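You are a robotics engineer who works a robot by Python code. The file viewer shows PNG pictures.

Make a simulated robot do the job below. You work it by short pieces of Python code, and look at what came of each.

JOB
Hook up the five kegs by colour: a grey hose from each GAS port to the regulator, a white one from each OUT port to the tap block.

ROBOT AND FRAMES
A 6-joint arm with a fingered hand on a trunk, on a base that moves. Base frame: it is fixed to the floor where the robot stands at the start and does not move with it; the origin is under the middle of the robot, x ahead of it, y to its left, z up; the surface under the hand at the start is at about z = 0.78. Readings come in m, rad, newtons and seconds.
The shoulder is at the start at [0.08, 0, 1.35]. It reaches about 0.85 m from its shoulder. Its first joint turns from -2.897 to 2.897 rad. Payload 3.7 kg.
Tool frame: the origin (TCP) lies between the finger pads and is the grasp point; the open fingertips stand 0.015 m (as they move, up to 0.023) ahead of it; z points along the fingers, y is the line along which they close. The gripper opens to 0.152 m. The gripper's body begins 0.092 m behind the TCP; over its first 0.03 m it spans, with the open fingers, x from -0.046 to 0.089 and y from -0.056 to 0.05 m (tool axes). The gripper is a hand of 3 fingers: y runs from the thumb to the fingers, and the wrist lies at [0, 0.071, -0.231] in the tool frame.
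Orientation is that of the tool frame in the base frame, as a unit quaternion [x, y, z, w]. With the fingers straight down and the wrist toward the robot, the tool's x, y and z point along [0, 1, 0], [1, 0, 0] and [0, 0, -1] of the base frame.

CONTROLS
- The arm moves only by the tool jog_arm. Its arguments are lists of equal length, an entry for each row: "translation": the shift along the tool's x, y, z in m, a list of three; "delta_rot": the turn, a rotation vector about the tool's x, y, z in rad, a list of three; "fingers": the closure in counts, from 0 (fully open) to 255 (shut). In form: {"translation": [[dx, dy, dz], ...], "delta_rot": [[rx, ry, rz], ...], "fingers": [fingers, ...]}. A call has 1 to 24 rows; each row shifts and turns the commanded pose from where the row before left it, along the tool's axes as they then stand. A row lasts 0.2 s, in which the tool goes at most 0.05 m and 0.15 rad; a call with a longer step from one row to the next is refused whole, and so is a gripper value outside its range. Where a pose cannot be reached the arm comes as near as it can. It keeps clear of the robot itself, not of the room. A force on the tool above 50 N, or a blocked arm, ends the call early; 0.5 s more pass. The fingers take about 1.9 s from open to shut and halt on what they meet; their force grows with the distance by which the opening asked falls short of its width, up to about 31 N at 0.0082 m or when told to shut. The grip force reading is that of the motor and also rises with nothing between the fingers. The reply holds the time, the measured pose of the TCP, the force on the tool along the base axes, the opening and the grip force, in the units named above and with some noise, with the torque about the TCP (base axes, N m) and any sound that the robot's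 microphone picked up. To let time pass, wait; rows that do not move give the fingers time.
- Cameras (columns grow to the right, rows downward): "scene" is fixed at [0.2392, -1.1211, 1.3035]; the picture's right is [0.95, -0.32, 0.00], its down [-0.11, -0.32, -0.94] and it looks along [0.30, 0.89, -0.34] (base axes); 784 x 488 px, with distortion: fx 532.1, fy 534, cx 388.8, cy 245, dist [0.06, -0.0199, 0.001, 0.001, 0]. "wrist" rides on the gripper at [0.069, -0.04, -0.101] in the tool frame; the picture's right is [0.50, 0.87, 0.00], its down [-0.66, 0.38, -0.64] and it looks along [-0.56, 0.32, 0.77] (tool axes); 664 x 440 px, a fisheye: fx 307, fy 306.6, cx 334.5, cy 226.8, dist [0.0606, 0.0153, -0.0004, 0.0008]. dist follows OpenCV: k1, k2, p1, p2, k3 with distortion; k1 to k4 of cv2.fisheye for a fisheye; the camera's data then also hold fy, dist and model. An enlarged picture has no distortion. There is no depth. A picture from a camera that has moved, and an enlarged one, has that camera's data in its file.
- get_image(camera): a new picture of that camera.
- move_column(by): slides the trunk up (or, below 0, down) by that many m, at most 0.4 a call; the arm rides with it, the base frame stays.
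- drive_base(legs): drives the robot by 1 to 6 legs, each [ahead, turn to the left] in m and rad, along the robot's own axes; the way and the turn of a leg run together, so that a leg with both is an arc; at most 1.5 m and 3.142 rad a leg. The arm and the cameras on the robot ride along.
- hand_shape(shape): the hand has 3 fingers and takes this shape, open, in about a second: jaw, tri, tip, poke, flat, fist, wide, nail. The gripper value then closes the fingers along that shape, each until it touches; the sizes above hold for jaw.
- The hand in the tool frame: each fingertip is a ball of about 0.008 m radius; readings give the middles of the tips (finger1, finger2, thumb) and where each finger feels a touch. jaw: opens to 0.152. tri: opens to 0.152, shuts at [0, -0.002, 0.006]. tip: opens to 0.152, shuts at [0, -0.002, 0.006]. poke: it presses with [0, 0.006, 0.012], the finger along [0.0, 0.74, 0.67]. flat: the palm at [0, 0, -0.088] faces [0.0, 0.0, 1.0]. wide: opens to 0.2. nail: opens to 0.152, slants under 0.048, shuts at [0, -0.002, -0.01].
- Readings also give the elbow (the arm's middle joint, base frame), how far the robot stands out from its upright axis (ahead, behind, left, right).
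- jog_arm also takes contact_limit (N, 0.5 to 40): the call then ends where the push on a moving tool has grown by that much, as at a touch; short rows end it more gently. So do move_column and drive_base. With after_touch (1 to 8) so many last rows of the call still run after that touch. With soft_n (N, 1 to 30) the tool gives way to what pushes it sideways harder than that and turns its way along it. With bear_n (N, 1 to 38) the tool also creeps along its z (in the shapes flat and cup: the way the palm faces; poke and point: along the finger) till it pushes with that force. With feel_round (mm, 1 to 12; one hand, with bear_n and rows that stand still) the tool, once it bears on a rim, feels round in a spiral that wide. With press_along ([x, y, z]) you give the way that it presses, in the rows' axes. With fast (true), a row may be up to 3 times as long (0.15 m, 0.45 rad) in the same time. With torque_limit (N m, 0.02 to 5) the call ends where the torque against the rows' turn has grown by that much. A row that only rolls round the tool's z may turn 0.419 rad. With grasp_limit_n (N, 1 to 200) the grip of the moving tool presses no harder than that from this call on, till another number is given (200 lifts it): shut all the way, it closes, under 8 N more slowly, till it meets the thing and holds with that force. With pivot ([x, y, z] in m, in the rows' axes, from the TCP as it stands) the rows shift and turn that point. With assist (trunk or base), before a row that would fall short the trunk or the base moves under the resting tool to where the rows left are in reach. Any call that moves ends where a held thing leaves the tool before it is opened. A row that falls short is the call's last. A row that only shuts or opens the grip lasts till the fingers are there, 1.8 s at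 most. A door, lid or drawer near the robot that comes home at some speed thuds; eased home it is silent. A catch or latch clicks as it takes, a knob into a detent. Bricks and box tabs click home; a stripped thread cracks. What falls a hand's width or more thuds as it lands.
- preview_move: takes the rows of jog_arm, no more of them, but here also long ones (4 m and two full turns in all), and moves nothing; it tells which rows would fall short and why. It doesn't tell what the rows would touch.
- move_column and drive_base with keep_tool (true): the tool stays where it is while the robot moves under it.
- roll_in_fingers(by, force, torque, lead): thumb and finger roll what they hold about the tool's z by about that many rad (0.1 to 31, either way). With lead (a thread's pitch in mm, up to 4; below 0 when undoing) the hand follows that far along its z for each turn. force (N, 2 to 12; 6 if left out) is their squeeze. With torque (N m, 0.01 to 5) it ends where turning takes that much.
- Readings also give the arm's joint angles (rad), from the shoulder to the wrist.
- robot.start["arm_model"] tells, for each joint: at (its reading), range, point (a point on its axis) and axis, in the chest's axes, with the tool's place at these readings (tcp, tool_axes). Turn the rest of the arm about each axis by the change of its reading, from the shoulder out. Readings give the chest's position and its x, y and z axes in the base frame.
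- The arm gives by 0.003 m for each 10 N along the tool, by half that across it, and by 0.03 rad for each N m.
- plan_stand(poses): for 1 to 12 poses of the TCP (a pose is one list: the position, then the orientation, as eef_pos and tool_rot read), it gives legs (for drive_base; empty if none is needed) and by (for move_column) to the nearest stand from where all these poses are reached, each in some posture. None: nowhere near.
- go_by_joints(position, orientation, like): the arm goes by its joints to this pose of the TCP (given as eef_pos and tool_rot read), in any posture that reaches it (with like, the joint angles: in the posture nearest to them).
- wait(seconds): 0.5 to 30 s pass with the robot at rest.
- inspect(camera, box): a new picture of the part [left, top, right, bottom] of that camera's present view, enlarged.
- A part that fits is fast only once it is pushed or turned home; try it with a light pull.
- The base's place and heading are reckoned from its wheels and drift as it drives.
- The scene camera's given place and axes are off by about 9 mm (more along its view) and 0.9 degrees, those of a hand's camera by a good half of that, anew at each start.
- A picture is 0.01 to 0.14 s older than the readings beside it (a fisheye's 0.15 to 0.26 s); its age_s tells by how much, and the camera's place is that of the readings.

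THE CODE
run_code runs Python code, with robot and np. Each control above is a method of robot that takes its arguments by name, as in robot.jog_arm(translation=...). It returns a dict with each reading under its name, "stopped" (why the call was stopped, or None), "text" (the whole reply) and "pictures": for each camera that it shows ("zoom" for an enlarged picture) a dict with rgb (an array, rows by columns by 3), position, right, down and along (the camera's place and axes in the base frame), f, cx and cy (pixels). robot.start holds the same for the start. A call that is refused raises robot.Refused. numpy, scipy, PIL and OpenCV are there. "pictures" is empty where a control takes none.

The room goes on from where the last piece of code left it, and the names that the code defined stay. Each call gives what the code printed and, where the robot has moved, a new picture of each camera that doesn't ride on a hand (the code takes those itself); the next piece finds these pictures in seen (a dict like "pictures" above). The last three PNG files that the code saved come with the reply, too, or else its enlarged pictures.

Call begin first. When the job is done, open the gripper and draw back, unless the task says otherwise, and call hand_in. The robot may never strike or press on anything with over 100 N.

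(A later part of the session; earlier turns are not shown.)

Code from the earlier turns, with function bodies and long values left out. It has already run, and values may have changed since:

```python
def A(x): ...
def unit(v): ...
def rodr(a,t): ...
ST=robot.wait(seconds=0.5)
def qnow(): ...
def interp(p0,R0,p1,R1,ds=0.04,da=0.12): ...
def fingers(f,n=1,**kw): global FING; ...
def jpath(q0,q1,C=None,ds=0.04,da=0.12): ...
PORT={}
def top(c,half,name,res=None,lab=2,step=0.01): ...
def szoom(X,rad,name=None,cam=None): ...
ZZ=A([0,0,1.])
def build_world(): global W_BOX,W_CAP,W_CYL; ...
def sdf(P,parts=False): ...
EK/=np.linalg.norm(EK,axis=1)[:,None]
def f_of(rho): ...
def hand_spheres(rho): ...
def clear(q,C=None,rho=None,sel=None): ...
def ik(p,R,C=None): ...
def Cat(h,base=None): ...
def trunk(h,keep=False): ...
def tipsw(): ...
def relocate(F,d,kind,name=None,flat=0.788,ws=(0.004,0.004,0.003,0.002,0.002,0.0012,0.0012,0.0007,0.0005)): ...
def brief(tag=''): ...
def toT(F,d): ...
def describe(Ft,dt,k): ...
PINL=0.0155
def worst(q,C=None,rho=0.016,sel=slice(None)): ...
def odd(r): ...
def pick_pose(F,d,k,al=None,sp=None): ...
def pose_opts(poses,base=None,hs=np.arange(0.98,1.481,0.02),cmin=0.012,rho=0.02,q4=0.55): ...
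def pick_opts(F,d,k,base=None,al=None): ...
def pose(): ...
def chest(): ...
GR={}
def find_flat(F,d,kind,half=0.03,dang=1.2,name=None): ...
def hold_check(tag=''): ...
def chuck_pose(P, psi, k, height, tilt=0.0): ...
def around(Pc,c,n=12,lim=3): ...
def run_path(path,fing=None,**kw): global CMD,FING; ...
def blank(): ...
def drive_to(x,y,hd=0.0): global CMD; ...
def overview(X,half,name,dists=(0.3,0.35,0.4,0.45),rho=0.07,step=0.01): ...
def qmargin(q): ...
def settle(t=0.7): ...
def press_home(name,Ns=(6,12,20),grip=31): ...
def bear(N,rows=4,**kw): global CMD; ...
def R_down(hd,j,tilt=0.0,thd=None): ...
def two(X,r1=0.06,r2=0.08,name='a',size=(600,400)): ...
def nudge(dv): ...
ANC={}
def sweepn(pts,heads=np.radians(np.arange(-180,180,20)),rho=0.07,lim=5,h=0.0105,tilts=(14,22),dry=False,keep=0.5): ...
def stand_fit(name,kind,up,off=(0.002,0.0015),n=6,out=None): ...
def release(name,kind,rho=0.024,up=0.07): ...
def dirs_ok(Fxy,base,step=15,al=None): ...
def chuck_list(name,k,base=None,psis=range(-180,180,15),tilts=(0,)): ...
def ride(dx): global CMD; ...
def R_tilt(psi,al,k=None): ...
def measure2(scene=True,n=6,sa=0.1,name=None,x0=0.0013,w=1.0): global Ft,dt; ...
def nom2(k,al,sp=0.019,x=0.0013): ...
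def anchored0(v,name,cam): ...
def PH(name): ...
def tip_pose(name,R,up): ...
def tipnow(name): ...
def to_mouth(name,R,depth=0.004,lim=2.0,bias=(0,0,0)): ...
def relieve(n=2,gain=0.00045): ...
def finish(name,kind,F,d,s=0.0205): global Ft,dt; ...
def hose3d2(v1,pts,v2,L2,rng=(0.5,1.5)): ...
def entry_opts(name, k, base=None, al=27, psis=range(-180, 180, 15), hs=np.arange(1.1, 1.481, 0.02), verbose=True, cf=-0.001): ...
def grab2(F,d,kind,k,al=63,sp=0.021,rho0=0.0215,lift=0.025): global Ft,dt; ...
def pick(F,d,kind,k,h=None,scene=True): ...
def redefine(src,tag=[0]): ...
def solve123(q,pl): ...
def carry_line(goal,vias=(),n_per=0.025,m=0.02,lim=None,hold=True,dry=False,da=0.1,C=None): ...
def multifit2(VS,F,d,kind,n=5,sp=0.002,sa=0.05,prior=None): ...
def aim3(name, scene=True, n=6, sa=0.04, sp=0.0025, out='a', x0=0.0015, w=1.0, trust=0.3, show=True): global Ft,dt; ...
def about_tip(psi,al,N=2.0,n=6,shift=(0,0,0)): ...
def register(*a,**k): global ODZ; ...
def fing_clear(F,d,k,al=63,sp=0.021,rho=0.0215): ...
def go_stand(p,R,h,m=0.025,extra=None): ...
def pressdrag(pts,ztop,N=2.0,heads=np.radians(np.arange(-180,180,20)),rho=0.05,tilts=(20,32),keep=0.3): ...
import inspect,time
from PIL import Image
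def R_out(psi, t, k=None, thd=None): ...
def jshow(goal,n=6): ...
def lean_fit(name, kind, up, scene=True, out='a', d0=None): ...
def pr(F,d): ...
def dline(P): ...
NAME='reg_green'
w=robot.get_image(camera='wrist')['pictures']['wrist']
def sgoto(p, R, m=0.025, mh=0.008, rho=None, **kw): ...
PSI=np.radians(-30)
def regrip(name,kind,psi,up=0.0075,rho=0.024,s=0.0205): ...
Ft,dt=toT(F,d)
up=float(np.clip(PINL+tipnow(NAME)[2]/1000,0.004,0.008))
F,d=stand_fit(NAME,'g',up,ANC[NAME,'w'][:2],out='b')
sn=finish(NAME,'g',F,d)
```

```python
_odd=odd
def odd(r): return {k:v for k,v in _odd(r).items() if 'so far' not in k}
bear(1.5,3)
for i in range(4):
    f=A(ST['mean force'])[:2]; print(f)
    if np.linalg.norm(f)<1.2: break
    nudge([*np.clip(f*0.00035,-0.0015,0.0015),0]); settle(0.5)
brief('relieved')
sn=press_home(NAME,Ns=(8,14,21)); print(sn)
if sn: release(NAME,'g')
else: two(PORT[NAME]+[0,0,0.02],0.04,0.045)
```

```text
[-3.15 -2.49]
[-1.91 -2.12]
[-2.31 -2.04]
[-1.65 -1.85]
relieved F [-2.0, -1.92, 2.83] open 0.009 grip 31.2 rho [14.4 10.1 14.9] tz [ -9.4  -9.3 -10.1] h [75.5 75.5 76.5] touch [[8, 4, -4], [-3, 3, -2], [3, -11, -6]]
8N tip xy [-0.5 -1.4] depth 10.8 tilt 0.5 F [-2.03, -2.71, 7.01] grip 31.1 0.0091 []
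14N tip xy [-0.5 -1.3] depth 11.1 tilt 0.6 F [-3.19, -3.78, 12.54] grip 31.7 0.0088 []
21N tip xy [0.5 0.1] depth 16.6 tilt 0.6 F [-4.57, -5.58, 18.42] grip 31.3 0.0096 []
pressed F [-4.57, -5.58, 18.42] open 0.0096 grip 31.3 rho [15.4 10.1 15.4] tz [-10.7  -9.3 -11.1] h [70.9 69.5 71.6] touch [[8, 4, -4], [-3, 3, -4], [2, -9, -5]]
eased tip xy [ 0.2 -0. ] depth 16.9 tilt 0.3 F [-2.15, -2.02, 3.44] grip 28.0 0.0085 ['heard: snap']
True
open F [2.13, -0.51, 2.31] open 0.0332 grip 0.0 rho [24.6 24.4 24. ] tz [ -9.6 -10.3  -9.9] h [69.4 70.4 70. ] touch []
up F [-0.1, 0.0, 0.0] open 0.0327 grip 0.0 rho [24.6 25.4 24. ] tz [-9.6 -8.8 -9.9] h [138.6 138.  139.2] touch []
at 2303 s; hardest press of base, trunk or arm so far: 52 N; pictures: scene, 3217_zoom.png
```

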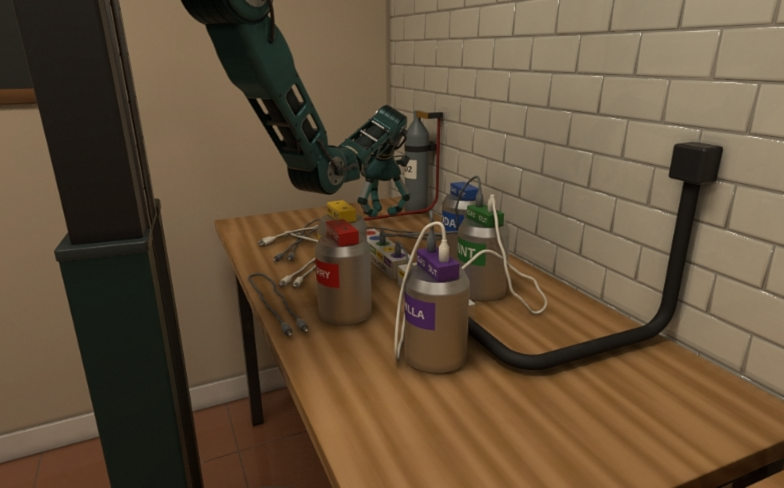

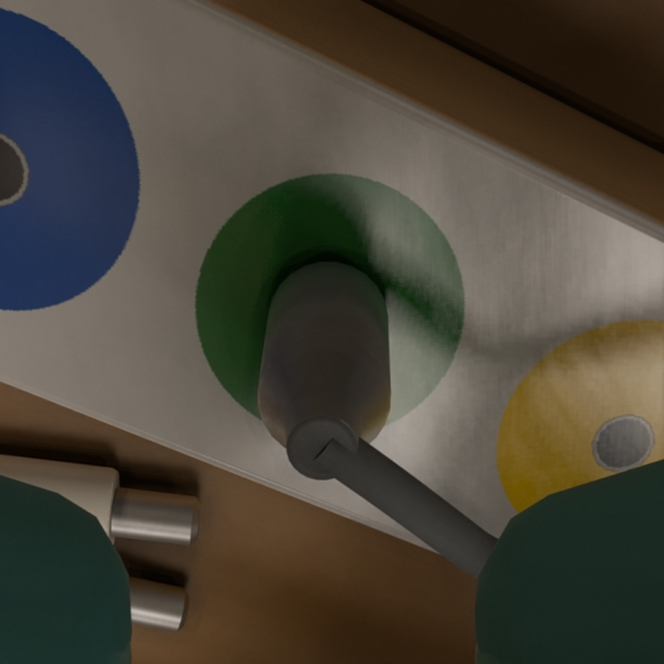

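```python
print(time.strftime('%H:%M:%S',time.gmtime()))
p,R=pose(); sgoto(p+[0,0,0.08],R)
drive_to(0.17,0.15)
overview((0.76,0.17),0.26,'a',dists=(0.4,0.45,0.5),step=0.02)
Image.fromarray(szoom(A([0.68,0.05,0.86]),0.2)['rgb']).save('b.png')
```

```text
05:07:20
drive: arm clearance 0.080 leg dist 0.444 column u 0.277
Traceback (most recent call last):
  File "code344", line 3, in <module>
    drive_to(0.17,0.15)
    ~~~~~~~~^^^^^^^^^^^
  File "code89", line 15, in drive_to
    print('drive: arm clearance %.3f leg dist %.3f column u %.3f'%(c,cl,col)); assert c>0.06 and cl>0.35 and col<0.275
                                                                                      ^^^^^^^^^^^^^^^^^^^^^^^^^^^^^^^^
AssertionError
at 2312 s; hardest press of base, trunk or arm so far: 52 N; pictures: scene
```

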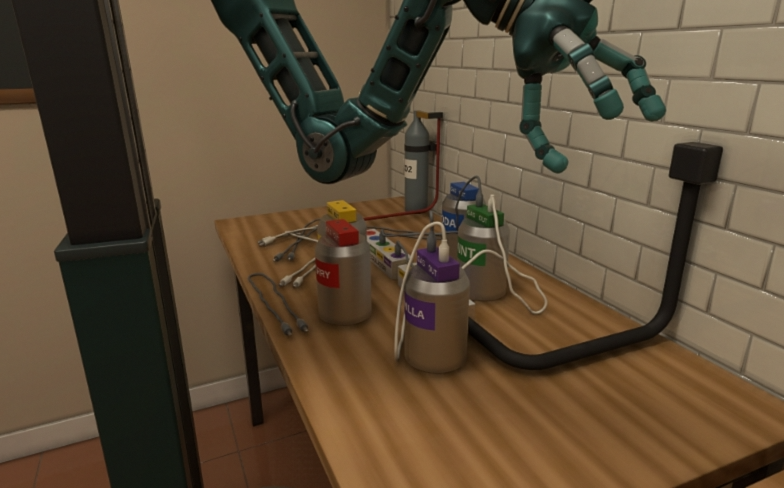

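```python
ride(-0.08); drive_to(0.13,0.15); ride(0.05)
overview((0.76,0.17),0.26,'a',dists=(0.4,0.45,0.5),step=0.02)
Image.fromarray(szoom(A([0.68,0.05,0.86]),0.2)['rgb']).save('b.png')
```

```text
ride clearance 0.14865298470944632
None {} [ 0.1423 -0.2481 -0.0067]
drive: arm clearance 0.097 leg dist 0.455 column u 0.220
None {}
register 7  shift mm [-5.1  4.5  0.5] rot -0.0029 resid max 0.31
register 7  shift mm [-0.  -0.   0.4] rot -0.0001 resid max 0.35
base [0.1232 0.1553 0.0153]
ride clearance 0.15873639674378
None {} [0.1746 0.151  0.0213]
at 2339 s; hardest press of base, trunk or arm so far: 52 N; pictures: scene, a.png, b.png
```

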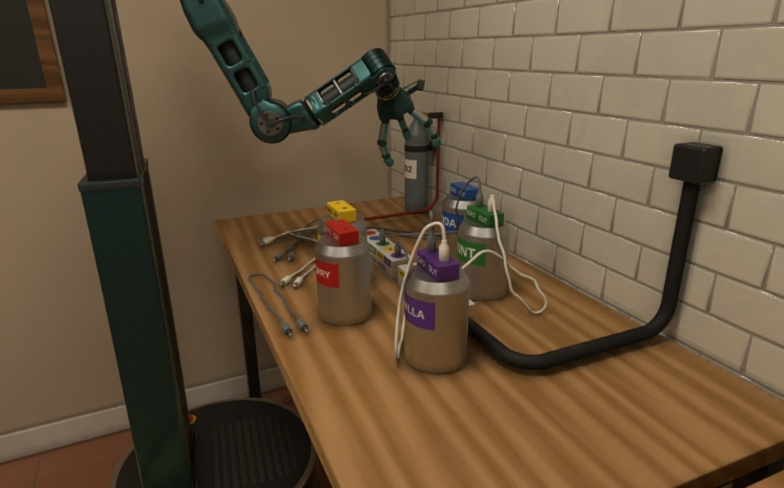

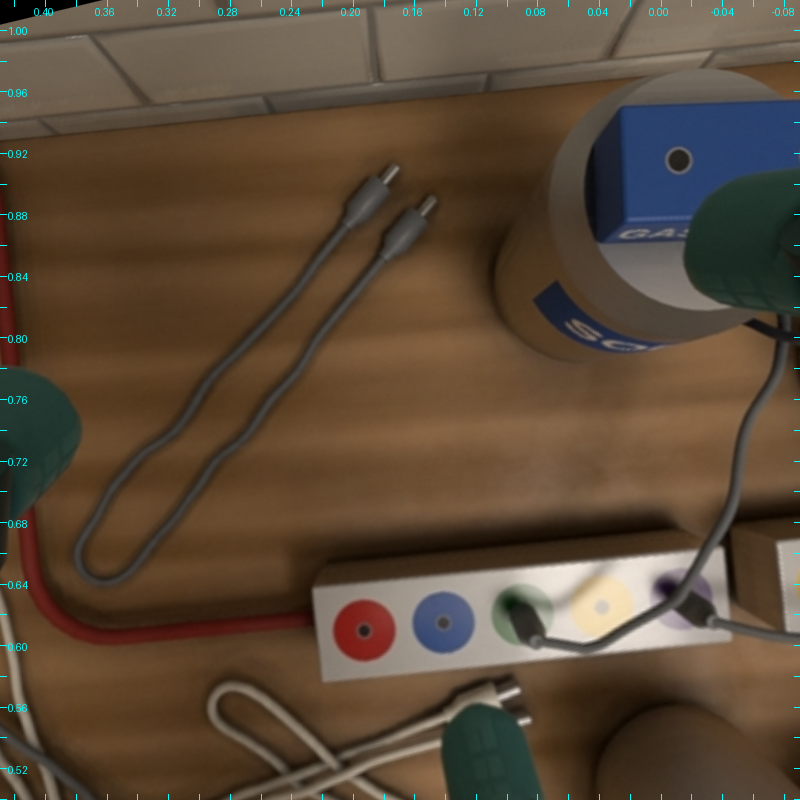

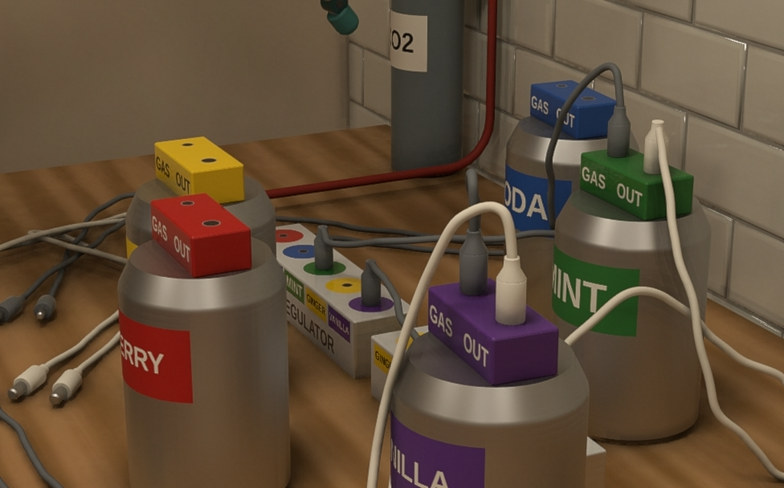

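```python
Fa,da=find_flat(A([0.902,0.179,0.788]),unit(A([0.75,-0.66,0])),'g',half=0.012,dang=0.3); Fb,db=find_flat(A([0.881,0.155,0.788]),unit(A([0.75,-0.66,0])),'g',half=0.012,dang=0.3)
def pk(F,d,bases=(None,),ks=(0,2)):
    F=A([F[0],F[1],0.788]); d=A([np.cos(np.radians(d)),np.sin(np.radians(d)),0]) if np.isscalar(d) else d
    for b in bases:
        for k in ks:
            o=pick_opts(F,d,k,b,63); g=pick_pose(F,d,k,63,0.021); H=hand_spheres(0.0215); D=sdf(g[0]+H[:,:3]@g[1].T,True)[:,1:].min(1)-H[:,3]
            if o: print(F[:2].round(3),round(np.degrees(np.arctan2(d[1],d[0]))),b,'k',k,max(o),(min(x[1] for x in o),max(x[1] for x in o)),'fing %.3f'%D[:21].min(),ik(*g,Cat(max(o)[1],b)).round(2).tolist())
            else: print(F[:2].round(3),round(np.degrees(np.arctan2(d[1],d[0]))),b,'k',k,'none')
B2=(0.25,0.152,0.02)
pk(Fa,da,(None,B2)); pk((0.725,0.07),-72,(None,B2)); pk((0.75,0.12),-65,(None,B2))
for k in (0,2): entry_opts('gas_blue',k,B2)
blank()
```

```text
found 0.86 [0.9    0.1818 0.788 ] [ 0.7664 -0.6423  0.    ] [(233, 247, 247)]
found 0.87 [0.8792 0.1574 0.788 ] [ 0.7639 -0.6453  0.    ] [(215, 237, 237)]
[0.9   0.182] -40 None k 0 none
[0.9   0.182] -40 None k 2 none
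[0.9   0.182] -40 (0.25, 0.152, 0.02) k 0 none
[0.9   0.182] -40 (0.25, 0.152, 0.02) k 2 none
[0.725 0.07 ] -72 None k 0 none
[0.725 0.07 ] -72 None k 2 (0.391, 1.34, 0.41, 0.015) (1.14, 1.38) fing -0.019 [-0.18, 0.44, 0.93, -1.19, -1.39, -1.43]
[0.725 0.07 ] -72 (0.25, 0.152, 0.02) k 0 none
[0.725 0.07 ] -72 (0.25, 0.152, 0.02) k 2 (0.391, 1.42, 0.34, 0.015) (1.18, 1.44) fing -0.019 [-0.22, 0.28, 0.86, -1.23, -1.35, -1.19]
[0.75 0.12] -65 None k 0 (0.517, 1.42, 0.33, 0.036) (1.14, 1.44) fing 0.006 [-0.02, 0.42, 0.84, 0.25, -0.7, 1.93]
[0.75 0.12] -65 None k 2 (0.431, 1.32, 0.43, 0.022) (1.14, 1.36) fing 0.006 [-0.27, 0.48, 0.94, -1.19, -1.38, -1.49]
[0.75 0.12] -65 (0.25, 0.152, 0.02) k 0 (0.517, 1.48, 0.37, 0.036) (1.2, 1.48) fing 0.006 [-0.03, 0.23, 0.89, 0.3, -0.56, 1.87]
[0.75 0.12] -65 (0.25, 0.152, 0.02) k 2 (0.431, 1.34, 0.4, 0.022) (1.18, 1.42) fing 0.006 [-0.33, 0.22, 1.27, -1.17, -1.46, -1.53]
   0 (0.6, -180, 1.48, 0.003, 0.01, [0.07, 0.27, 1.51, -0.68, -1.0, -1.84], (1.2, 1.48))
   0 (0.6, -165, 1.48, 0.003, 0.01, [0.16, 0.24, 1.54, -0.37, -0.84, -2.23], (1.18, 1.48))
   0 (0.529, -150, 1.48, 0.002, 0.009, [0.25, 0.25, 1.53, 0.04, -0.78, -2.7], (1.18, 1.48))
   0 (0.375, -120, 1.48, 0.002, 0.007, [0.39, 0.38, 1.33, 0.72, -0.97, 2.75], (1.48, 1.48))
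   0 (0.6, -105, 1.48, 0.002, 0.007, [0.43, 0.49, 1.15, 0.9, -1.14, 2.45], (1.36, 1.48))
   0 (0.533, -90, 1.48, 0.002, 0.007, [0.44, 0.64, 0.89, 0.99, -1.29, 2.18], (1.24, 1.48))
   0 (0.403, -75, 1.42, 0.002, 0.007, [0.44, 0.77, 0.85, 1.0, -1.56, 2.12], (1.22, 1.46))
   0 (0.367, 120, 1.48, 0.002, 0.01, [-0.09, 0.71, 0.75, -0.96, -1.77, -0.82], (1.48, 1.48))
   0 (0.532, 135, 1.48, 0.002, 0.009, [-0.09, 0.54, 1.06, -1.01, -1.62, -1.09], (1.38, 1.48))
   0 (0.6, 150, 1.48, 0.002, 0.009, [-0.06, 0.42, 1.27, -0.97, -1.43, -1.32], (1.28, 1.48))
   0 (0.6, 165, 1.48, 0.003, 0.01, [-0.01, 0.33, 1.41, -0.87, -1.21, -1.56], (1.22, 1.48))
   2 (0.354, -120, 1.48, 0.002, 0.007, [0.22, 0.68, 0.99, -0.22, -1.73, -1.28], (1.48, 1.48))
   2 (0.437, -105, 1.48, 0.002, 0.007, [0.23, 0.71, 0.93, -0.23, -1.65, -1.53], (1.46, 1.48))
   2 (0.521, -90, 1.48, 0.002, 0.007, [0.23, 0.75, 0.86, -0.22, -1.56, -1.78], (1.42, 1.48))
   2 (0.534, -75, 1.46, 0.002, 0.007, [0.22, 0.77, 0.88, -0.2, -1.55, -2.04], (1.4, 1.48))
   2 (0.554, -60, 1.46, 0.002, 0.007, [0.21, 0.8, 0.82, -0.17, -1.48, -2.28], (1.38, 1.48))
   2 (0.592, -45, 1.44, 0.002, 0.008, [0.2, 0.82, 0.86, -0.13, -1.49, -2.54], (1.36, 1.48))
   2 (0.435, -30, 1.46, 0.002, 0.009, [0.19, 0.85, 0.73, -0.08, -1.37, -2.78], (1.34, 1.48))
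   2 (0.269, 15, 1.44, 0.003, 0.01, [0.15, 0.83, 0.83, 0.09, -1.46, 2.75], (1.34, 1.48))
   2 (0.268, 90, 1.48, 0.004, 0.01, [0.12, 0.71, 0.94, 0.23, -1.66, 1.49], (1.46, 1.48))
   2 (0.304, 105, 1.48, 0.003, 0.01, [0.12, 0.68, 1.0, 0.22, -1.75, 1.23], (1.48, 1.48))
at 2339 s; hardest press of base, trunk or arm so far: 52 N; pictures: a.png
```

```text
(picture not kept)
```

```python
pk(Fb,db,(None,B2),(0,1,2)); pk(Fa,da,(None,B2),(1,))
for xy,hd in [((0.86,0.14),-45),((0.85,0.15),-30),((0.84,0.16),-45),((0.82,0.17),-45)]: pk(xy,hd,(None,B2))
print(dirs_ok((0.76,0.28),B2,al=63)); print(dirs_ok((0.76,0.28),None,al=63))
for k in (0,2): entry_opts('reg_blue',k,None)
blank()
```

```text
[0.879 0.157] -40 None k 0 (0.414, 1.26, 0.32, 0.019) (1.06, 1.3) fing 0.037 [-0.0, 0.77, 0.82, 0.43, -1.16, 1.54]
[0.879 0.157] -40 None k 1 none
[0.879 0.157] -40 None k 2 none
[0.879 0.157] -40 (0.25, 0.152, 0.02) k 0 (0.414, 1.38, 0.32, 0.019) (1.16, 1.4) fing 0.037 [-0.0, 0.52, 0.83, 0.48, -0.94, 1.42]
[0.879 0.157] -40 (0.25, 0.152, 0.02) k 1 none
[0.879 0.157] -40 (0.25, 0.152, 0.02) k 2 none
[0.9   0.182] -40 None k 1 none
[0.9   0.182] -40 (0.25, 0.152, 0.02) k 1 none
[0.86 0.14] -45 None k 0 (0.507, 1.28, 0.39, 0.034) (1.06, 1.32) fing 0.014 [0.01, 0.69, 0.9, 0.4, -1.13, 1.6]
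[0.86 0.14] -45 None k 2 none
[0.86 0.14] -45 (0.25, 0.152, 0.02) k 0 (0.507, 1.4, 0.33, 0.034) (1.16, 1.42) fing 0.014 [0.02, 0.47, 0.83, 0.47, -0.87, 1.46]
[0.86 0.14] -45 (0.25, 0.152, 0.02) k 2 none
[0.85 0.15] -30 None k 0 (0.516, 1.3, 0.39, 0.036) (1.12, 1.34) fing 0.025 [0.05, 0.66, 0.89, 0.51, -1.22, 1.3]
[0.85 0.15] -30 None k 2 none
[0.85 0.15] -30 (0.25, 0.152, 0.02) k 0 (0.516, 1.4, 0.41, 0.036) (1.2, 1.44) fing 0.025 [0.06, 0.42, 0.91, 0.56, -1.05, 1.17]
[0.85 0.15] -30 (0.25, 0.152, 0.02) k 2 none
[0.84 0.16] -45 None k 0 (0.6, 1.32, 0.36, 0.052) (1.08, 1.36) fing 0.026 [-0.03, 0.63, 0.86, 0.4, -1.03, 1.6]
[0.84 0.16] -45 None k 2 (0.419, 1.28, 0.35, 0.02) (1.1, 1.3) fing 0.026 [-0.26, 0.61, 0.86, -1.17, -1.07, -1.68]
[0.84 0.16] -45 (0.25, 0.152, 0.02) k 0 (0.6, 1.42, 0.33, 0.052) (1.16, 1.44) fing 0.026 [-0.03, 0.42, 0.84, 0.47, -0.81, 1.49]
[0.84 0.16] -45 (0.25, 0.152, 0.02) k 2 (0.419, 1.36, 0.43, 0.02) (1.16, 1.4) fing 0.026 [-0.31, 0.39, 0.94, -1.24, -1.06, -1.51]
[0.82 0.17] -45 None k 0 (0.6, 1.34, 0.41, 0.071) (1.1, 1.38) fing 0.035 [-0.05, 0.56, 0.91, 0.39, -1.0, 1.62]
[0.82 0.17] -45 None k 2 (0.546, 1.3, 0.37, 0.041) (1.12, 1.34) fing 0.035 [-0.29, 0.56, 0.88, -1.19, -1.08, -1.64]
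[0.82 0.17] -45 (0.25, 0.152, 0.02) k 0 (0.6, 1.44, 0.31, 0.071) (1.18, 1.46) fing 0.035 [-0.06, 0.38, 0.82, 0.48, -0.75, 1.49]
[0.82 0.17] -45 (0.25, 0.152, 0.02) k 2 (0.546, 1.38, 0.39, 0.041) (1.16, 1.4) fing 0.035 [-0.35, 0.36, 0.9, -1.27, -1.08, -1.42]
{0: [-165, -150, -135, -120, -90, -75, -60, -45, -30, -15, 0, 15, 30, 45], 1: [-180, -165, -15, 60, 75, 90, 105, 120, 150, 165], 2: [-60, -45, -30, -15, 0, 30, 45, 60, 75]}
{0: [-150, -135, -120, -90, -75, -60, -45, -30, -15, 0, 15, 30], 1: [-180, 60, 75, 90, 105, 120, 150, 165], 2: [-60, -45, -30, -15, 0, 30, 45, 60, 75]}
   0 (0.224, -165, 1.24, 0.002, 0.002, [-0.06, -0.04, 2.29, -0.45, -1.34, -2.24], (1.2, 1.28))
   0 (0.294, -150, 1.24, 0.002, 0.009, [0.09, -0.05, 2.3, -0.11, -1.25, -2.56], (1.22, 1.28))
   0 (0.257, -135, 1.22, 0.002, 0.007, [0.23, 0.02, 2.31, 0.24, -1.35, -2.86], (1.2, 1.24))
   0 (0.216, -120, 1.48, 0.002, 0.007, [0.33, 0.0, 1.29, 0.99, -0.65, 2.37], (1.38, 1.48))
   0 (0.5, -60, 1.44, -0.0, 0.001, [0.38, 0.43, 0.85, 0.98, -1.55, 1.72], (1.34, 1.46))
   0 (0.348, -45, 1.42, 0.002, 0.007, [0.34, 0.54, 0.74, 0.91, -1.72, 1.59], (1.4, 1.42))
   0 (0.372, 120, 1.48, 0.002, 0.007, [-0.31, 0.43, 0.66, -0.83, -1.7, -0.4], (1.48, 1.48))
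   2 (0.41, -165, 1.48, 0.002, 0.002, [0.07, 0.19, 1.25, -0.07, -1.66, -0.31], (1.46, 1.48))
   2 (0.442, -150, 1.48, 0.002, 0.009, [0.08, 0.2, 1.24, -0.13, -1.62, -0.58], (1.46, 1.48))
   2 (0.469, -135, 1.48, 0.002, 0.007, [0.1, 0.21, 1.21, -0.17, -1.58, -0.85], (1.44, 1.48))
   2 (0.495, -120, 1.48, 0.002, 0.007, [0.11, 0.23, 1.18, -0.21, -1.52, -1.12], (1.44, 1.48))
   2 (0.522, -60, 1.48, -0.0, 0.001, [0.1, 0.33, 1.04, -0.2, -1.24, -2.13], (1.36, 1.48))
   2 (0.509, -45, 1.48, 0.002, 0.007, [0.09, 0.35, 1.0, -0.16, -1.19, -2.38], (1.34, 1.48))
   2 (0.494, -30, 1.48, 0.002, 0.008, [0.08, 0.37, 0.98, -0.11, -1.15, -2.64], (1.34, 1.48))
   2 (0.6, 75, 1.48, 0.002, 0.007, [-0.03, 0.3, 1.08, 0.22, -1.32, 1.83], (1.38, 1.48))
   2 (0.6, 90, 1.48, 0.002, 0.007, [-0.03, 0.28, 1.12, 0.23, -1.39, 1.58], (1.4, 1.48))
   2 (0.6, 105, 1.48, 0.002, 0.007, [-0.03, 0.25, 1.16, 0.22, -1.46, 1.32], (1.42, 1.48))
   2 (0.535, 120, 1.48, 0.002, 0.007, [-0.02, 0.23, 1.19, 0.2, -1.53, 1.07], (1.44, 1.48))
at 2339 s; hardest press of base, trunk or arm so far: 52 N; pictures: a.png
```

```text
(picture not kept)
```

```python
dm=unit(da+db); n=np.cross(ZZ,dm); M=(Fa+Fb)/2-0.018*dm; print(M,n)
sweepn([M,M+0.024*n,M-0.010*n],tilts=(14,22,30))
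settle(0.5); overview((0.86,0.18),0.09,'a',dists=(0.22,0.26,0.3))
```

```text
[0.8758 0.1812 0.788 ] [ 0.6438  0.7652 -0.    ]
Traceback (most recent call last):
  File "code348", line 2, in <module>
    sweepn([M,M+0.024*n,M-0.010*n],tilts=(14,22,30))
    ~~~~~~^^^^^^^^^^^^^^^^^^^^^^^^^^^^^^^^^^^^^^^^^^
AssertionError: no sweep pose
at 2339 s; hardest press of base, trunk or arm so far: 52 N; pictures: none, as the robot has not moved
```

```python
pts=[M,M+0.024*n,M-0.010*n]
for b in (None,B2):
    for rho in (0.07,0.05,0.035):
        try: o=sweepn(pts,tilts=(22,30,38),rho=rho,dry=True,base=b,heads=np.radians(np.arange(-180,180,15))); print(b,rho,[(round(x[0],2),x[1],x[4],x[5],x[6]) for x in o[:3]])
        except AssertionError as e: print(b,rho,e)
blank()
```

```text
None 0.07 no sweep pose
None 0.05 no sweep pose
sweep 0.22 1.28 1 -180 38
None 0.035 [(np.float64(0.22), 1.28, 1, -180, 38), (np.float64(0.21), 1.26, 1, -180, 38), (np.float64(0.2), 1.24, 1, -180, 38)]
(0.25, 0.152, 0.02) 0.07 no sweep pose
(0.25, 0.152, 0.02) 0.05 no sweep pose
sweep 0.27 1.38 1 -180 38
(0.25, 0.152, 0.02) 0.035 [(np.float64(0.27), 1.38, 1, -180, 38), (np.float64(0.26), 1.36, 1, -180, 38), (np.float64(0.25), 1.34, 1, -180, 38)]
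at 2339 s; hardest press of base, trunk or arm so far: 52 N; pictures: a.png
```

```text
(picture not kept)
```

```python
for rho in (0.035,0.042,0.05):
    H=hand_spheres(rho); print(rho,np.round(H[:4]*1000,0).tolist())
o=sweepn(pts,tilts=(38,),rho=0.035,dry=True,heads=np.radians([-180])); sc,hh,R,off,j,hd,tl_=o[0]
H=hand_spheres(0.035); W=A([M[0],M[1],0.7905])-off+H[:21,:3]@R.T; print(np.round((W-[M[0],M[1],0.78])*1000).astype(int)[7:14].tolist(),H[7:14,3])
# why the others fail
for hd in (-180,-150,-120,-90,90,120,150):
  for j in range(3):
    e=A([np.cos(np.radians(hd)),np.sin(np.radians(hd)),0]); R=rodr(np.cross(ZZ,e),np.radians(22))@R_down(np.radians(hd),j); H=hand_spheres(0.05); off=R@(EK[j]*0.05+[0,0,0.006]); p=A([M[0],M[1],0.7905])-off
    D=sdf(p+H[:,:3]@R.T,True)[:,1:]-H[:,3:4]; oo=pose_opts([(p,R)],B2,rho=0.05); print(hd,j,round(D.min(),3),np.unravel_index(D.argmin(),D.shape)[0],max(oo) if oo else None)
blank()
```

```text
0.035 [[30.0, 18.0, -7.0, 8.0], [39.0, 23.0, -11.0, 9.0], [48.0, 28.0, -16.0, 10.0], [53.0, 30.0, -33.0, 11.0]]
0.042 [[36.0, 21.0, 0.0, 8.0], [43.0, 25.0, -8.0, 9.0], [50.0, 29.0, -15.0, 10.0], [54.0, 31.0, -33.0, 11.0]]
0.05 [[43.0, 25.0, 6.0, 8.0], [47.0, 27.0, -4.0, 9.0], [51.0, 30.0, -14.0, 10.0], [54.0, 31.0, -32.0, 11.0]]
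sweep 0.22 1.28 1 -180 38
[[-8, 0, 21], [-19, 0, 18], [-29, 0, 15], [-44, 0, 25], [-60, 0, 35], [-61, 0, 52], [-63, 0, 70]] [0.008 0.009 0.01  0.011 0.013 0.013 0.013]
-180 0 -0.021 25 None
-180 1 -0.025 25 None
-180 2 -0.001 0 None
-150 0 -0.011 25 None
-150 1 -0.018 25 None
-150 2 -0.011 9 None
-120 0 -0.011 18 (0.202, 1.4, 0.1, 0.017)
-120 1 -0.011 4 None
-120 2 -0.011 11 None
-90 0 -0.012 25 None
-90 1 0.005 4 None
-90 2 0.005 11 (0.389, 1.26, 0.26, 0.022)
90 0 -0.002 14 None
90 1 -0.008 25 None
90 2 -0.018 25 None
120 0 -0.012 18 None
120 1 -0.012 4 (0.369, 1.38, 0.24, 0.022)
120 2 -0.012 11 None
150 0 -0.013 9 None
150 1 -0.013 16 None
150 2 -0.013 2 None
at 2339 s; hardest press of base, trunk or arm so far: 52 N; pictures: a.png
```

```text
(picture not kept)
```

```python
src=inspect.getsource(sweepn).replace("keep=0.5,base=None)","keep=0.5,base=None,cf=0.008)").replace("for p,_ in ps)<0.008","for p,_ in ps)<cf"); redefine(src)
ride(0.07)
pts=[M,M-0.014*n,M-0.028*n]
o=sweepn(pts,tilts=(14,22,30),rho=0.05,dry=True,heads=np.radians(np.arange(-110,-49,10)),cf=0.005); print([(round(x[0],2),x[1],x[4],x[5],x[6]) for x in o[:5]])
sc,hh,R,off,j,hd,tl_=o[0]; fingers(f_of(0.05)); go_stand(A([M[0],M[1],0.7905])+[0,0,0.06]-off,R,hh,m=0.004); settle(0.5)
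top((0.87,0.18,0.788),0.07,'a'); print(tipsw().round(4))
```

```text
ride clearance 0.09743424778558432
None {} [0.2386 0.1541 0.0173]
sweep 0.07 1.26 2 -80 14
[(np.float64(0.07), 1.26, 2, -80, 14), (np.float64(0.01), 1.28, 2, -80, 14), (np.float64(0.01), 1.24, 2, -80, 14)]
[[0.8214 0.2471 0.868 ]
 [0.9074 0.2615 0.8687]
 [0.8771 0.1813 0.8504]]
at 2354 s; hardest press of base, trunk or arm so far: 52 N; pictures: scene, a.png
```

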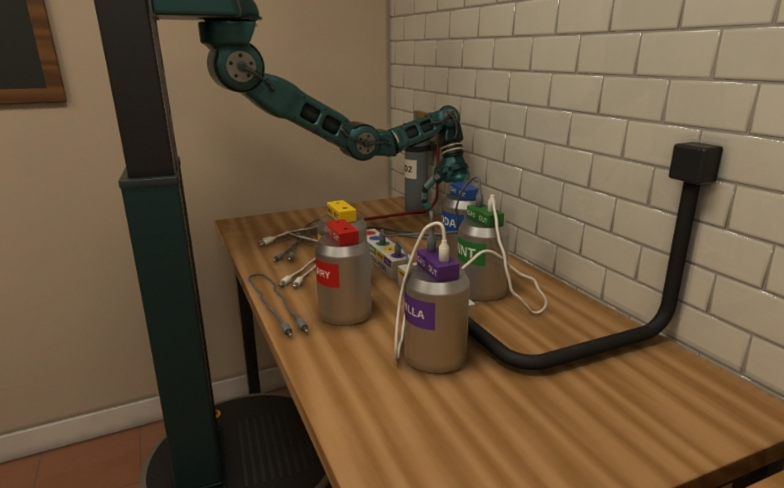

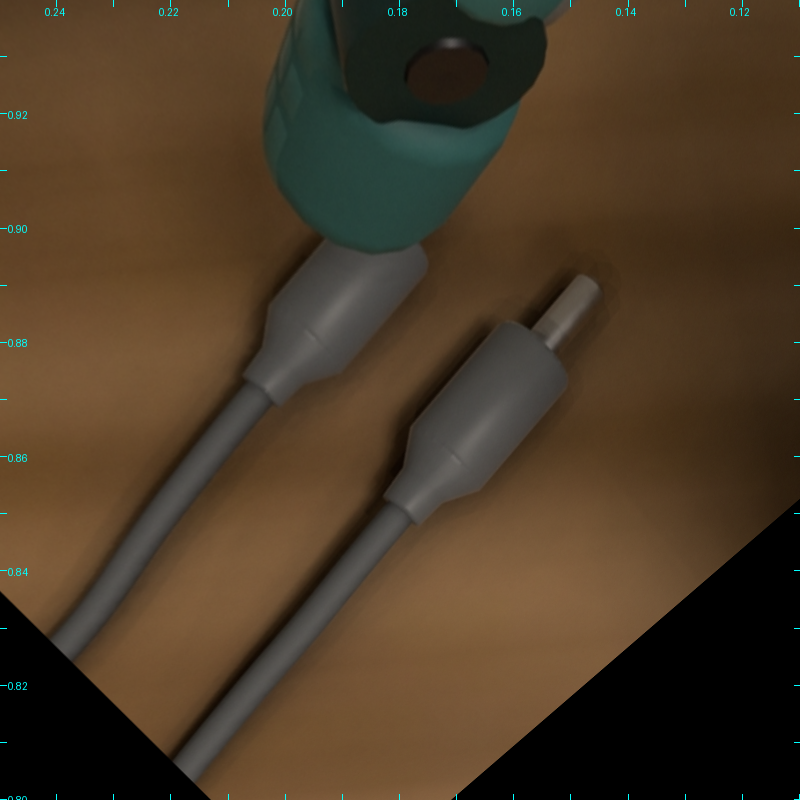

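```python
M2=A([0.8755,0.1805,0.7905]); p0=M2-off
sgoto(p0+[0,0,0.02],R,m=0.008,mh=0.003,ds=0.008,contact_limit=4)
r=run_path(interp(*pose(),p0,R,0.002),contact_limit=4); brief('in')
if not r['stopped']: r=run_path(interp(*pose(),p0-0.029*n,R,0.003),contact_limit=5); brief('swept')
p,R=pose(); sgoto(p+0.004*n+[0,0,0.06],R,m=0.008,mh=0.002,ds=0.01); settle(0.5); top((0.87,0.17,0.788),0.07,'a')
```

```text
in F [-0.3, -0.3, 0.0] open 0.0842 grip 0.1 rho [50.5 50.7 49.8] tz [6.3 5.7 6.2] h [29.5 29.8 10.8] touch []
swept F [0.8, 0.2, 0.2] open 0.0842 grip 0.0 rho [50.5 50.7 49.8] tz [6.3 5.7 6.2] h [29.2 29.5 10.5] touch []
at 2363 s; hardest press of base, trunk or arm so far: 52 N; pictures: scene, a.png
```

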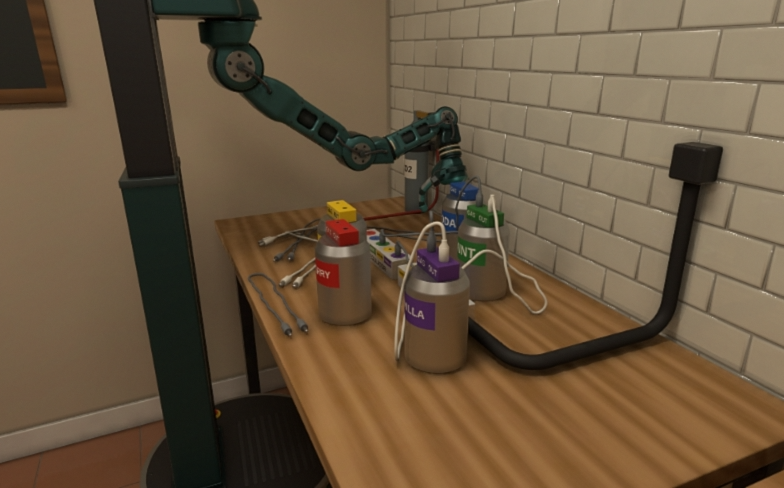

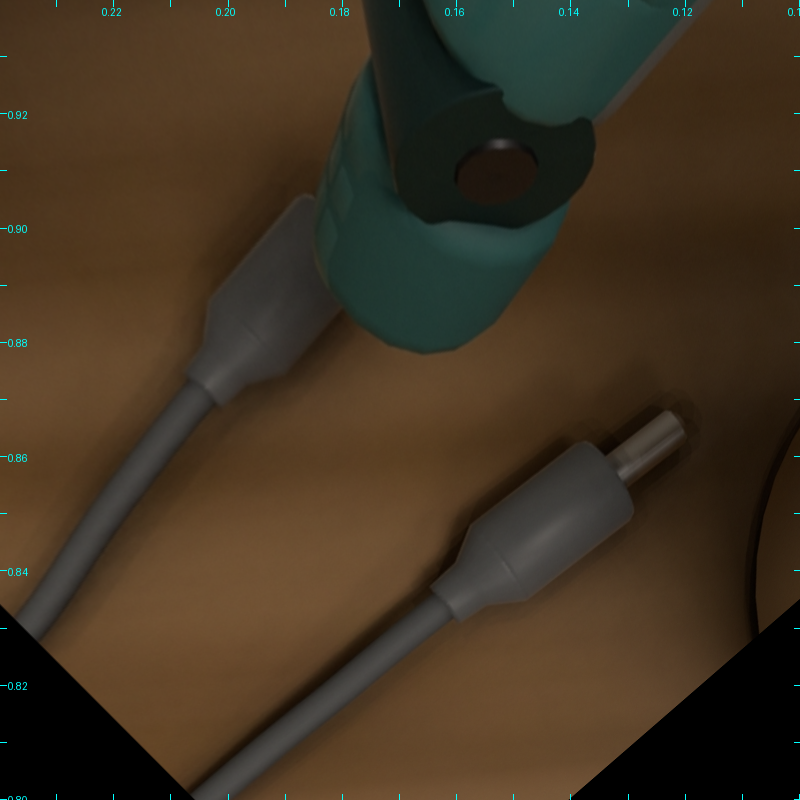

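```python
F,d=find_flat(A([0.857,0.132,0.788]),unit(A([0.6,-0.8,0])),'g',half=0.012,dang=0.3)
pk(F,d,(None,),(0,)); print(fing_clear(F,d,0)); print(W_CYL.round(3))
g=pick_pose(F,d,0,63,0.021); H=hand_spheres(0.0215); W=g[0]+H[:,:3]@g[1].T; D=sdf(W,True)[:,1:].min(1)-H[:,3]; print(np.c_[W,D][:7].round(3), D[21:].round(3))
blank()
```

```text
found 0.87 [0.8564 0.1338 0.788 ] [ 0.6186 -0.7857  0.    ] [(240, 279, 279)]
[0.856 0.134] -52 None k 0 (0.487, 1.38, 0.41, 0.031) (1.14, 1.42) fing 0.004 [0.0, 0.47, 0.91, 0.38, -0.89, 1.66]
(0.0039, 4, 12)
[[ 0.471 -0.153  0.054  0.7    0.928]
 [ 0.84   0.052  0.054  0.7    0.928]
 [ 0.788 -0.149  0.054  0.7    0.928]
 [ 0.504 -0.014  0.054  0.7    0.928]
 [ 0.581 -0.368  0.054  0.7    0.928]
 [ 0.471 -0.153  0.044  0.7    0.946]
 [ 0.84   0.052  0.044  0.7    0.946]
 [ 0.788 -0.149  0.044  0.7    0.946]
 [ 0.504 -0.014  0.044  0.7    0.946]
 [ 0.581 -0.368  0.044  0.7    0.946]
 [ 0.88   0.49   0.05   0.7    1.12 ]]
[[0.859 0.13  0.805 0.019]
 [0.864 0.124 0.813 0.013]
 [0.869 0.118 0.82  0.008]
 [0.87  0.116 0.838 0.007]
 [0.871 0.115 0.856 0.004]
 [0.863 0.126 0.867 0.011]
 [0.854 0.137 0.878 0.019]] [0.029 0.055 0.079 0.041 0.03  0.063 0.045 0.05 ]
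at 2363 s; hardest press of base, trunk or arm so far: 52 N; pictures: a.png
```

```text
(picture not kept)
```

```python
def q_at(P,w,seed,C=None):
    cp,cR=chest() if C is None else C; s=A(seed).copy(); s[3:]=w; return solve123(s,cR.T@(A(P)-cp))
def jplan(items,q0=None,C=None,m=0.025,show=True):
    # items: (pos,R) poses or (pos,(q4,q5,q6)); joint-space legs with checks
    qs=[qnow() if q0 is None else q0]; ok=True
    for P,w in items:
        q=ik(A(P),w,C) if np.ndim(w)==2 else q_at(P,w,qs[-1] if qs[-1][2]>0.9 else A([qs[-1][0],0.3,1.6,0,0,0]),C)
        assert q is not None,('no ik',P); cs=[clear(qs[-1]+(q-qs[-1])*t,C,0.017) for t in np.linspace(0,1,15)]; mg=min(qmargin(qs[-1]+(q-qs[-1])*t) for t in np.linspace(0.1,1,8))
        good=min(cs[1:])>min(m,cs[0]-0.002,cs[-1]-0.002) and mg>0; ok&=good
        if show: print('  ',np.round(P,3),q.round(2),'margin %.2f clear %.3f end %.3f'%(mg,min(cs[1:]),cs[-1]),'' if good else 'BAD')
        qs.append(q)
    return qs,ok
def jrun(items,ds=0.025,da=0.09,m=0.025,hold=True):
    qs,ok=jplan(items,m=m); assert ok
    for a,b in zip(qs,qs[1:]):
        r=run_path(jpath(qnow(),b,ds=ds,da=da)); assert not r['stopped'],r['stopped']
        if hold: hold_check()
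NAME='gas_blue'; GR['k']=0; entry_opts(NAME,0,psis=[-120,-105,-90,-75,-60]); chuck_list(NAME,0,psis=[-120,-105,-90,-75,-60])
Ft,dt=nom2(0,57); PSI=np.radians(-90); Rv=R_tilt(PSI,27); gh=tip_pose(NAME,Rv,0.05); g=pick_pose(F,d,0,63,0.021); C=Cat(1.48)
ROUTE=[((0.80,0.22,1.0),(0.3,-1.3,1.7)),((0.74,0.34,1.18),(0.3,-1.65,1.8)),((0.67,0.45,1.36),(0.3,-1.75,1.8)),((0.71,0.28,1.28),(0.3,-1.75,1.9)),((0.78,0.15,1.15),(0.5,-1.7,2.1)),gh]
jplan(ROUTE,ik(g[0]+[-0.01,0.015,0.03],g[1],Cat(1.38)),C); blank()
```

```text
   0 (0.382, -120, 1.48, 0.002, 0.007, [0.38, 0.41, 1.29, 0.72, -0.95, 2.74], (1.46, 1.48))
   0 (0.6, -105, 1.48, 0.002, 0.007, [0.42, 0.52, 1.09, 0.9, -1.12, 2.43], (1.34, 1.48))
   0 (0.533, -90, 1.46, 0.002, 0.007, [0.43, 0.66, 0.92, 0.98, -1.32, 2.23], (1.24, 1.48))
   0 (0.399, -75, 1.4, 0.002, 0.007, [0.43, 0.81, 0.86, 1.0, -1.58, 2.16], (1.2, 1.44))
   chuck (0.55, -105, 0, 1.48, 0.25, 0.051, 0.011) [0.23, 0.51, 1.29, 0.33, -1.17, 2.64]
   chuck (0.52, -90, 0, 1.48, 0.52, 0.036, 0.011) [0.26, 0.55, 1.22, 0.49, -1.26, 2.34]
   chuck (0.46, -75, 0, 1.48, 0.43, 0.026, 0.011) [0.29, 0.6, 1.13, 0.61, -1.37, 2.07]
   chuck (0.43, -60, 0, 1.48, 0.32, 0.021, 0.011) [0.3, 0.67, 1.0, 0.68, -1.49, 1.81]
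   [0.8  0.22 1.  ] [-0.17  0.2   1.71  0.3  -1.3   1.7 ] margin 0.45 clear 0.032 end 0.103 
   [0.74 0.34 1.18] [-0.45  0.21  2.31  0.3  -1.65  1.8 ] margin 0.19 clear 0.105 end 0.145 
   [0.67 0.45 1.36] [-0.74  0.42  2.63  0.3  -1.75  1.8 ] margin -0.12 clear 0.148 end 0.248 BAD
   [0.71 0.28 1.28] [-0.35  0.21  2.7   0.3  -1.75  1.9 ] margin -0.19 clear 0.193 end 0.193 BAD
   [0.78 0.15 1.15] [ 0.09  0.31  2.17  0.5  -1.7   2.1 ] margin -0.14 clear 0.123 end 0.123 BAD
   [0.839 0.066 1.05 ] [ 0.47  0.69  1.01  0.97 -1.42  2.31] margin 0.27 clear 0.037 end 0.041
at 2363 s; hardest press of base, trunk or arm so far: 52 N; pictures: a.png
```

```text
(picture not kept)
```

```python
ROUTE=[((0.80,0.22,1.0),(0.3,-1.3,1.7)),((0.73,0.40,1.16),(0.3,-1.65,1.8)),((0.62,0.60,1.28),(0.3,-1.75,1.8)),((0.74,0.44,1.27),(0.3,-1.8,1.9)),((0.80,0.27,1.21),(0.3,-1.8,2.0)),((0.82,0.13,1.12),(0.6,-1.7,2.1)),gh]
jplan(ROUTE,ik(g[0]+[-0.01,0.015,0.03],g[1],Cat(1.38)),C)
hov=(g[0]+[0,0,0.05],g[1]); pre=(hov[0]-0.04*d+[0,0,0.02],g[1])
p,R=pose(); sgoto(p+[-0.04,0.04,0.04],R,m=0.01,mh=0.002); fingers(f_of(0.0215),1,grasp_limit_n=5)
go_stand(*pre,1.38,m=0.018); sgoto(*hov,m=0.015,mh=0.001,ds=0.008,contact_limit=3); settle(0.5); brief('hover')
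F,d=relocate(F,d,'g','a',ws=(0.002,0.002,0.0012,0.0012,0.0007,0.0005)); print(fing_clear(F,d,0))
w=robot.get_image(camera='wrist')['pictures']['wrist']; Image.fromarray(w['rgb']).save('b.png')
```

```text
[0.8  0.22 1.  ] [-0.17  0.2   1.71  0.3  -1.3   1.7 ] margin 0.45 clear 0.032 end 0.103 
   [0.73 0.4  1.16] [-0.57  0.27  2.18  0.3  -1.65  1.8 ] margin 0.30 clear 0.097 end 0.124 
   [0.62 0.6  1.28] [-1.01  0.55  2.16  0.3  -1.75  1.8 ] margin 0.20 clear 0.127 end 0.129 
   [0.74 0.44 1.27] [-0.63  0.51  2.25  0.3  -1.8   1.9 ] margin 0.15 clear 0.138 end 0.169 
   [0.8  0.27 1.21] [-0.26  0.46  2.16  0.3  -1.8   2.  ] margin 0.15 clear 0.112 end 0.112 
   [0.82 0.13 1.12] [ 0.17  0.47  1.81  0.6  -1.7   2.1 ] margin 0.16 clear 0.064 end 0.064 
   [0.839 0.066 1.05 ] [ 0.47  0.69  1.01  0.97 -1.42  2.31] margin 0.27 clear 0.033 end 0.041 
Traceback (most recent call last):
  File "code355", line 4, in <module>
    p,R=pose(); sgoto(p+[-0.04,0.04,0.04],R,m=0.01,mh=0.002); fingers(f_of(0.0215),1,grasp_limit_n=5)
                ~~~~~^^^^^^^^^^^^^^^^^^^^^^^^^^^^^^^^^^^^^^^
  File "code319", line 6, in sgoto
    assert min(ca[1:])>min(m,ca[0]-0.002),('arm',np.round(ca,3)); assert min(ch[1:])>min(mh,ch[0]-0.002),('hand',np.round(ch,3)); assert min(mg[1:])>min(0.0,mg[0]-0.01),('margin',np.round(mg,2))
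                                                                                                                                         ^^^^^^^^^^^^^^^^^^^^^^^^^^^^^^^
AssertionError: ('margin', array([ 0.09,  0.07,  0.05,  0.03,  0.01, -0.01, -0.03, -0.05, -0.07, -0.09, -0.11, -0.13, -0.15]))
at 2363 s; hardest press of base, trunk or arm so far: 52 N; pictures: none, as the robot has not moved
```

```python
trunk(1.38); print(worst(qnow(),None,0.05)); fingers(f_of(0.0215),1,grasp_limit_n=5)
go_stand(*pre,1.38,m=0.018); sgoto(*hov,m=0.015,mh=0.001,ds=0.008,contact_limit=3); settle(0.5); brief('hover')
F,d=relocate(F,d,'g','a',ws=(0.002,0.002,0.0012,0.0012,0.0007,0.0005)); print(fing_clear(F,d,0))
w=robot.get_image(camera='wrist')['pictures']['wrist']; Image.fromarray(w['rgb']).save('b.png')
```

```text
(11, 1, 0.0355)
hover F [0.34, 0.17, -0.08] open 0.0268 grip 0.0 rho [22.2 21.9 21.7] tz [ -9.8 -10.1 -10.6] h [77.3 62.6 63. ] touch []
plug [0.8555 0.1365 0.788 ] [ 0.597  -0.8022  0.    ] [(104, 110, 196)] moved [-0.0009  0.0027  0.    ]
(0.0053, 4, 12)
at 2379 s; hardest press of base, trunk or arm so far: 52 N; pictures: scene, a.png, b.png
```

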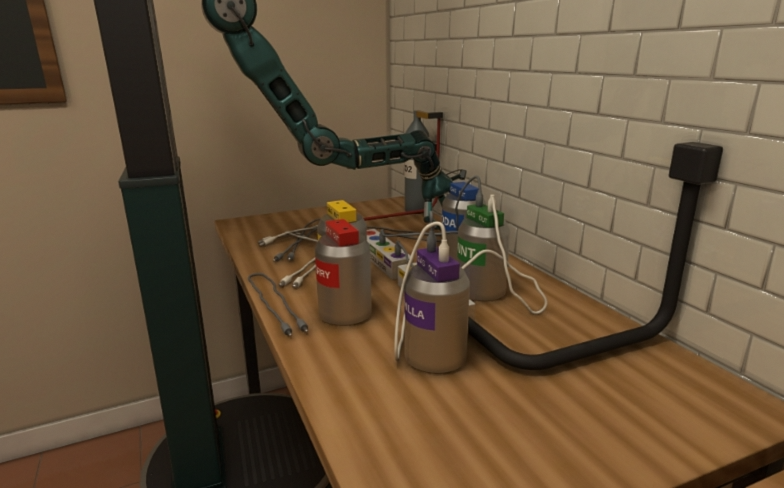

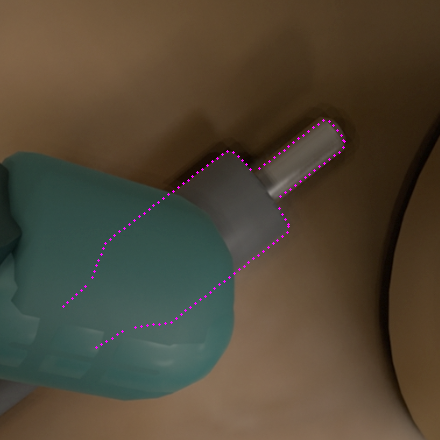

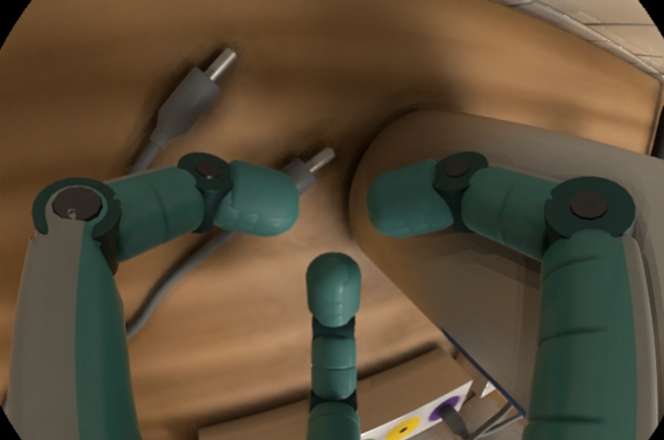

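```python
ok=grab2(F,d,'g',0); print(ok)
if ok: measure2(scene=False,sa=0.05,name='a')
else: two(F,0.04,0.05)
```

```text
STOP: stopped in row 19: the force on the tool changed by as much as was asked; the commanded po
down F [0.05, 0.05, 1.41] open 0.0268 grip 0.0 rho [22.2 21.9 21.1] tz [ -9.8 -10.1 -10. ] h [23.8  9.2  9.2] touch [None, None, [-5, -25, -2]]
   off along -2.4 lat -1.6 z -1.7
shut F [0.72, -0.4, 2.61] open 0.0186 grip 5.0 rho [18.4 16.4 15.8] tz [-10.6 -11.3 -11.6] h [23.2 11.9 12.3] touch [[11, 6, -4], [-11, 1, -5], [-5, -11, -6]]
lift F [-0.02, 0.32, -0.24] open 0.0177 grip 8.0 rho [17.4 15.7 15.8] tz [-10.6 -10.8 -11.6] h [46.6 35.4 36.1] touch [[10, 6, -3], [-12, 1, -4], [-6, -11, -5]]
True
  fit 98 tip [19.1 10.   8.2] [0.7638 0.4414 0.4709] [(98, 100, 193)] []
  fit 98 tip [19.1 10.   8.1] [0.7656 0.441  0.4684] [(98, 101, 193)] []
alpha 61.9 side 0.0  sp 18.9  axis offset from pinch (u,v,z) mm [-1.2 -0.9  2.2]
at 2392 s; hardest press of base, trunk or arm so far: 52 N; pictures: scene, a.png
```

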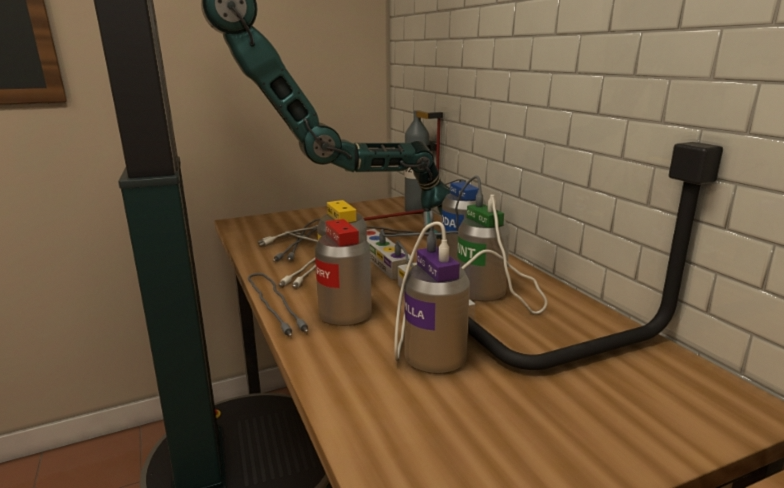

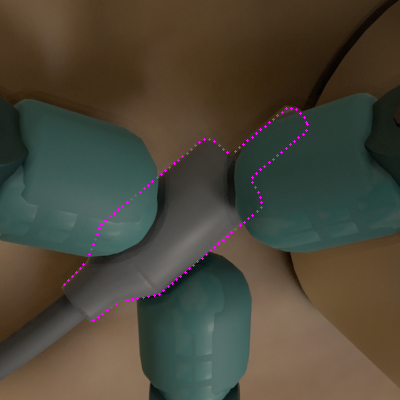

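```python
p,R=pose(); sgoto(p+[-0.015,0.025,0.02],R,m=0.012,mh=0.001,ds=0.02); trunk(1.48)
gh=tip_pose(NAME,Rv,0.05); ROUTE[-1]=gh
jrun(ROUTE,ds=0.035,da=0.1)
sgoto(*tip_pose(NAME,Rv,0.014),m=0.02,mh=0.002,ds=0.015); brief('hover')
e=aim3(NAME,x0=0.003,w=0.5,sa=0.07)
Image.fromarray(szoom(A([0.8,0.2,0.9]),0.2)['rgb']).save('b.png')
```

```text
[0.8  0.22 1.  ] [-0.17  0.2   1.72  0.3  -1.3   1.7 ] margin 0.45 clear 0.044 end 0.104 
   [0.73 0.4  1.16] [-0.57  0.27  2.19  0.3  -1.65  1.8 ] margin 0.30 clear 0.098 end 0.124 
   [0.62 0.6  1.28] [-1.01  0.56  2.16  0.3  -1.75  1.8 ] margin 0.20 clear 0.127 end 0.129 
   [0.74 0.44 1.27] [-0.63  0.51  2.26  0.3  -1.8   1.9 ] margin 0.15 clear 0.139 end 0.169 
   [0.8  0.27 1.21] [-0.26  0.46  2.17  0.3  -1.8   2.  ] margin 0.15 clear 0.113 end 0.113 
   [0.82 0.13 1.12] [ 0.17  0.47  1.82  0.6  -1.7   2.1 ] margin 0.16 clear 0.065 end 0.065 
   [0.838 0.09  1.042] [ 0.43  0.65  1.07  0.96 -1.4   2.35] margin 0.28 clear 0.034 end 0.040 
hover F [0.6, 0.5, -0.3] open 0.0166 grip 6.8 rho [17.3 15.9 14.1] tz [-10.5  -8.8  -9.9] h [229.  238.9 239.7] touch [[10, 6, -3], [-12, 1, -4], [-5, -10, -4]]
alpha 61.2 side 0.2  sp 22.2  axis offset from pinch (u,v,z) mm [-1.6 -1.5  2.9]
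   [(84, 89, 193), (53, 80, 184)] [[1.6, -2.7]] fresh tri gap 0.5 hole [-1.5 -0.1 -2.7] tip-hole [ 0.5  0.  13.3] tilt 34.2
at 2411 s; hardest press of base, trunk or arm so far: 52 N; pictures: scene, a.png, b.png
```

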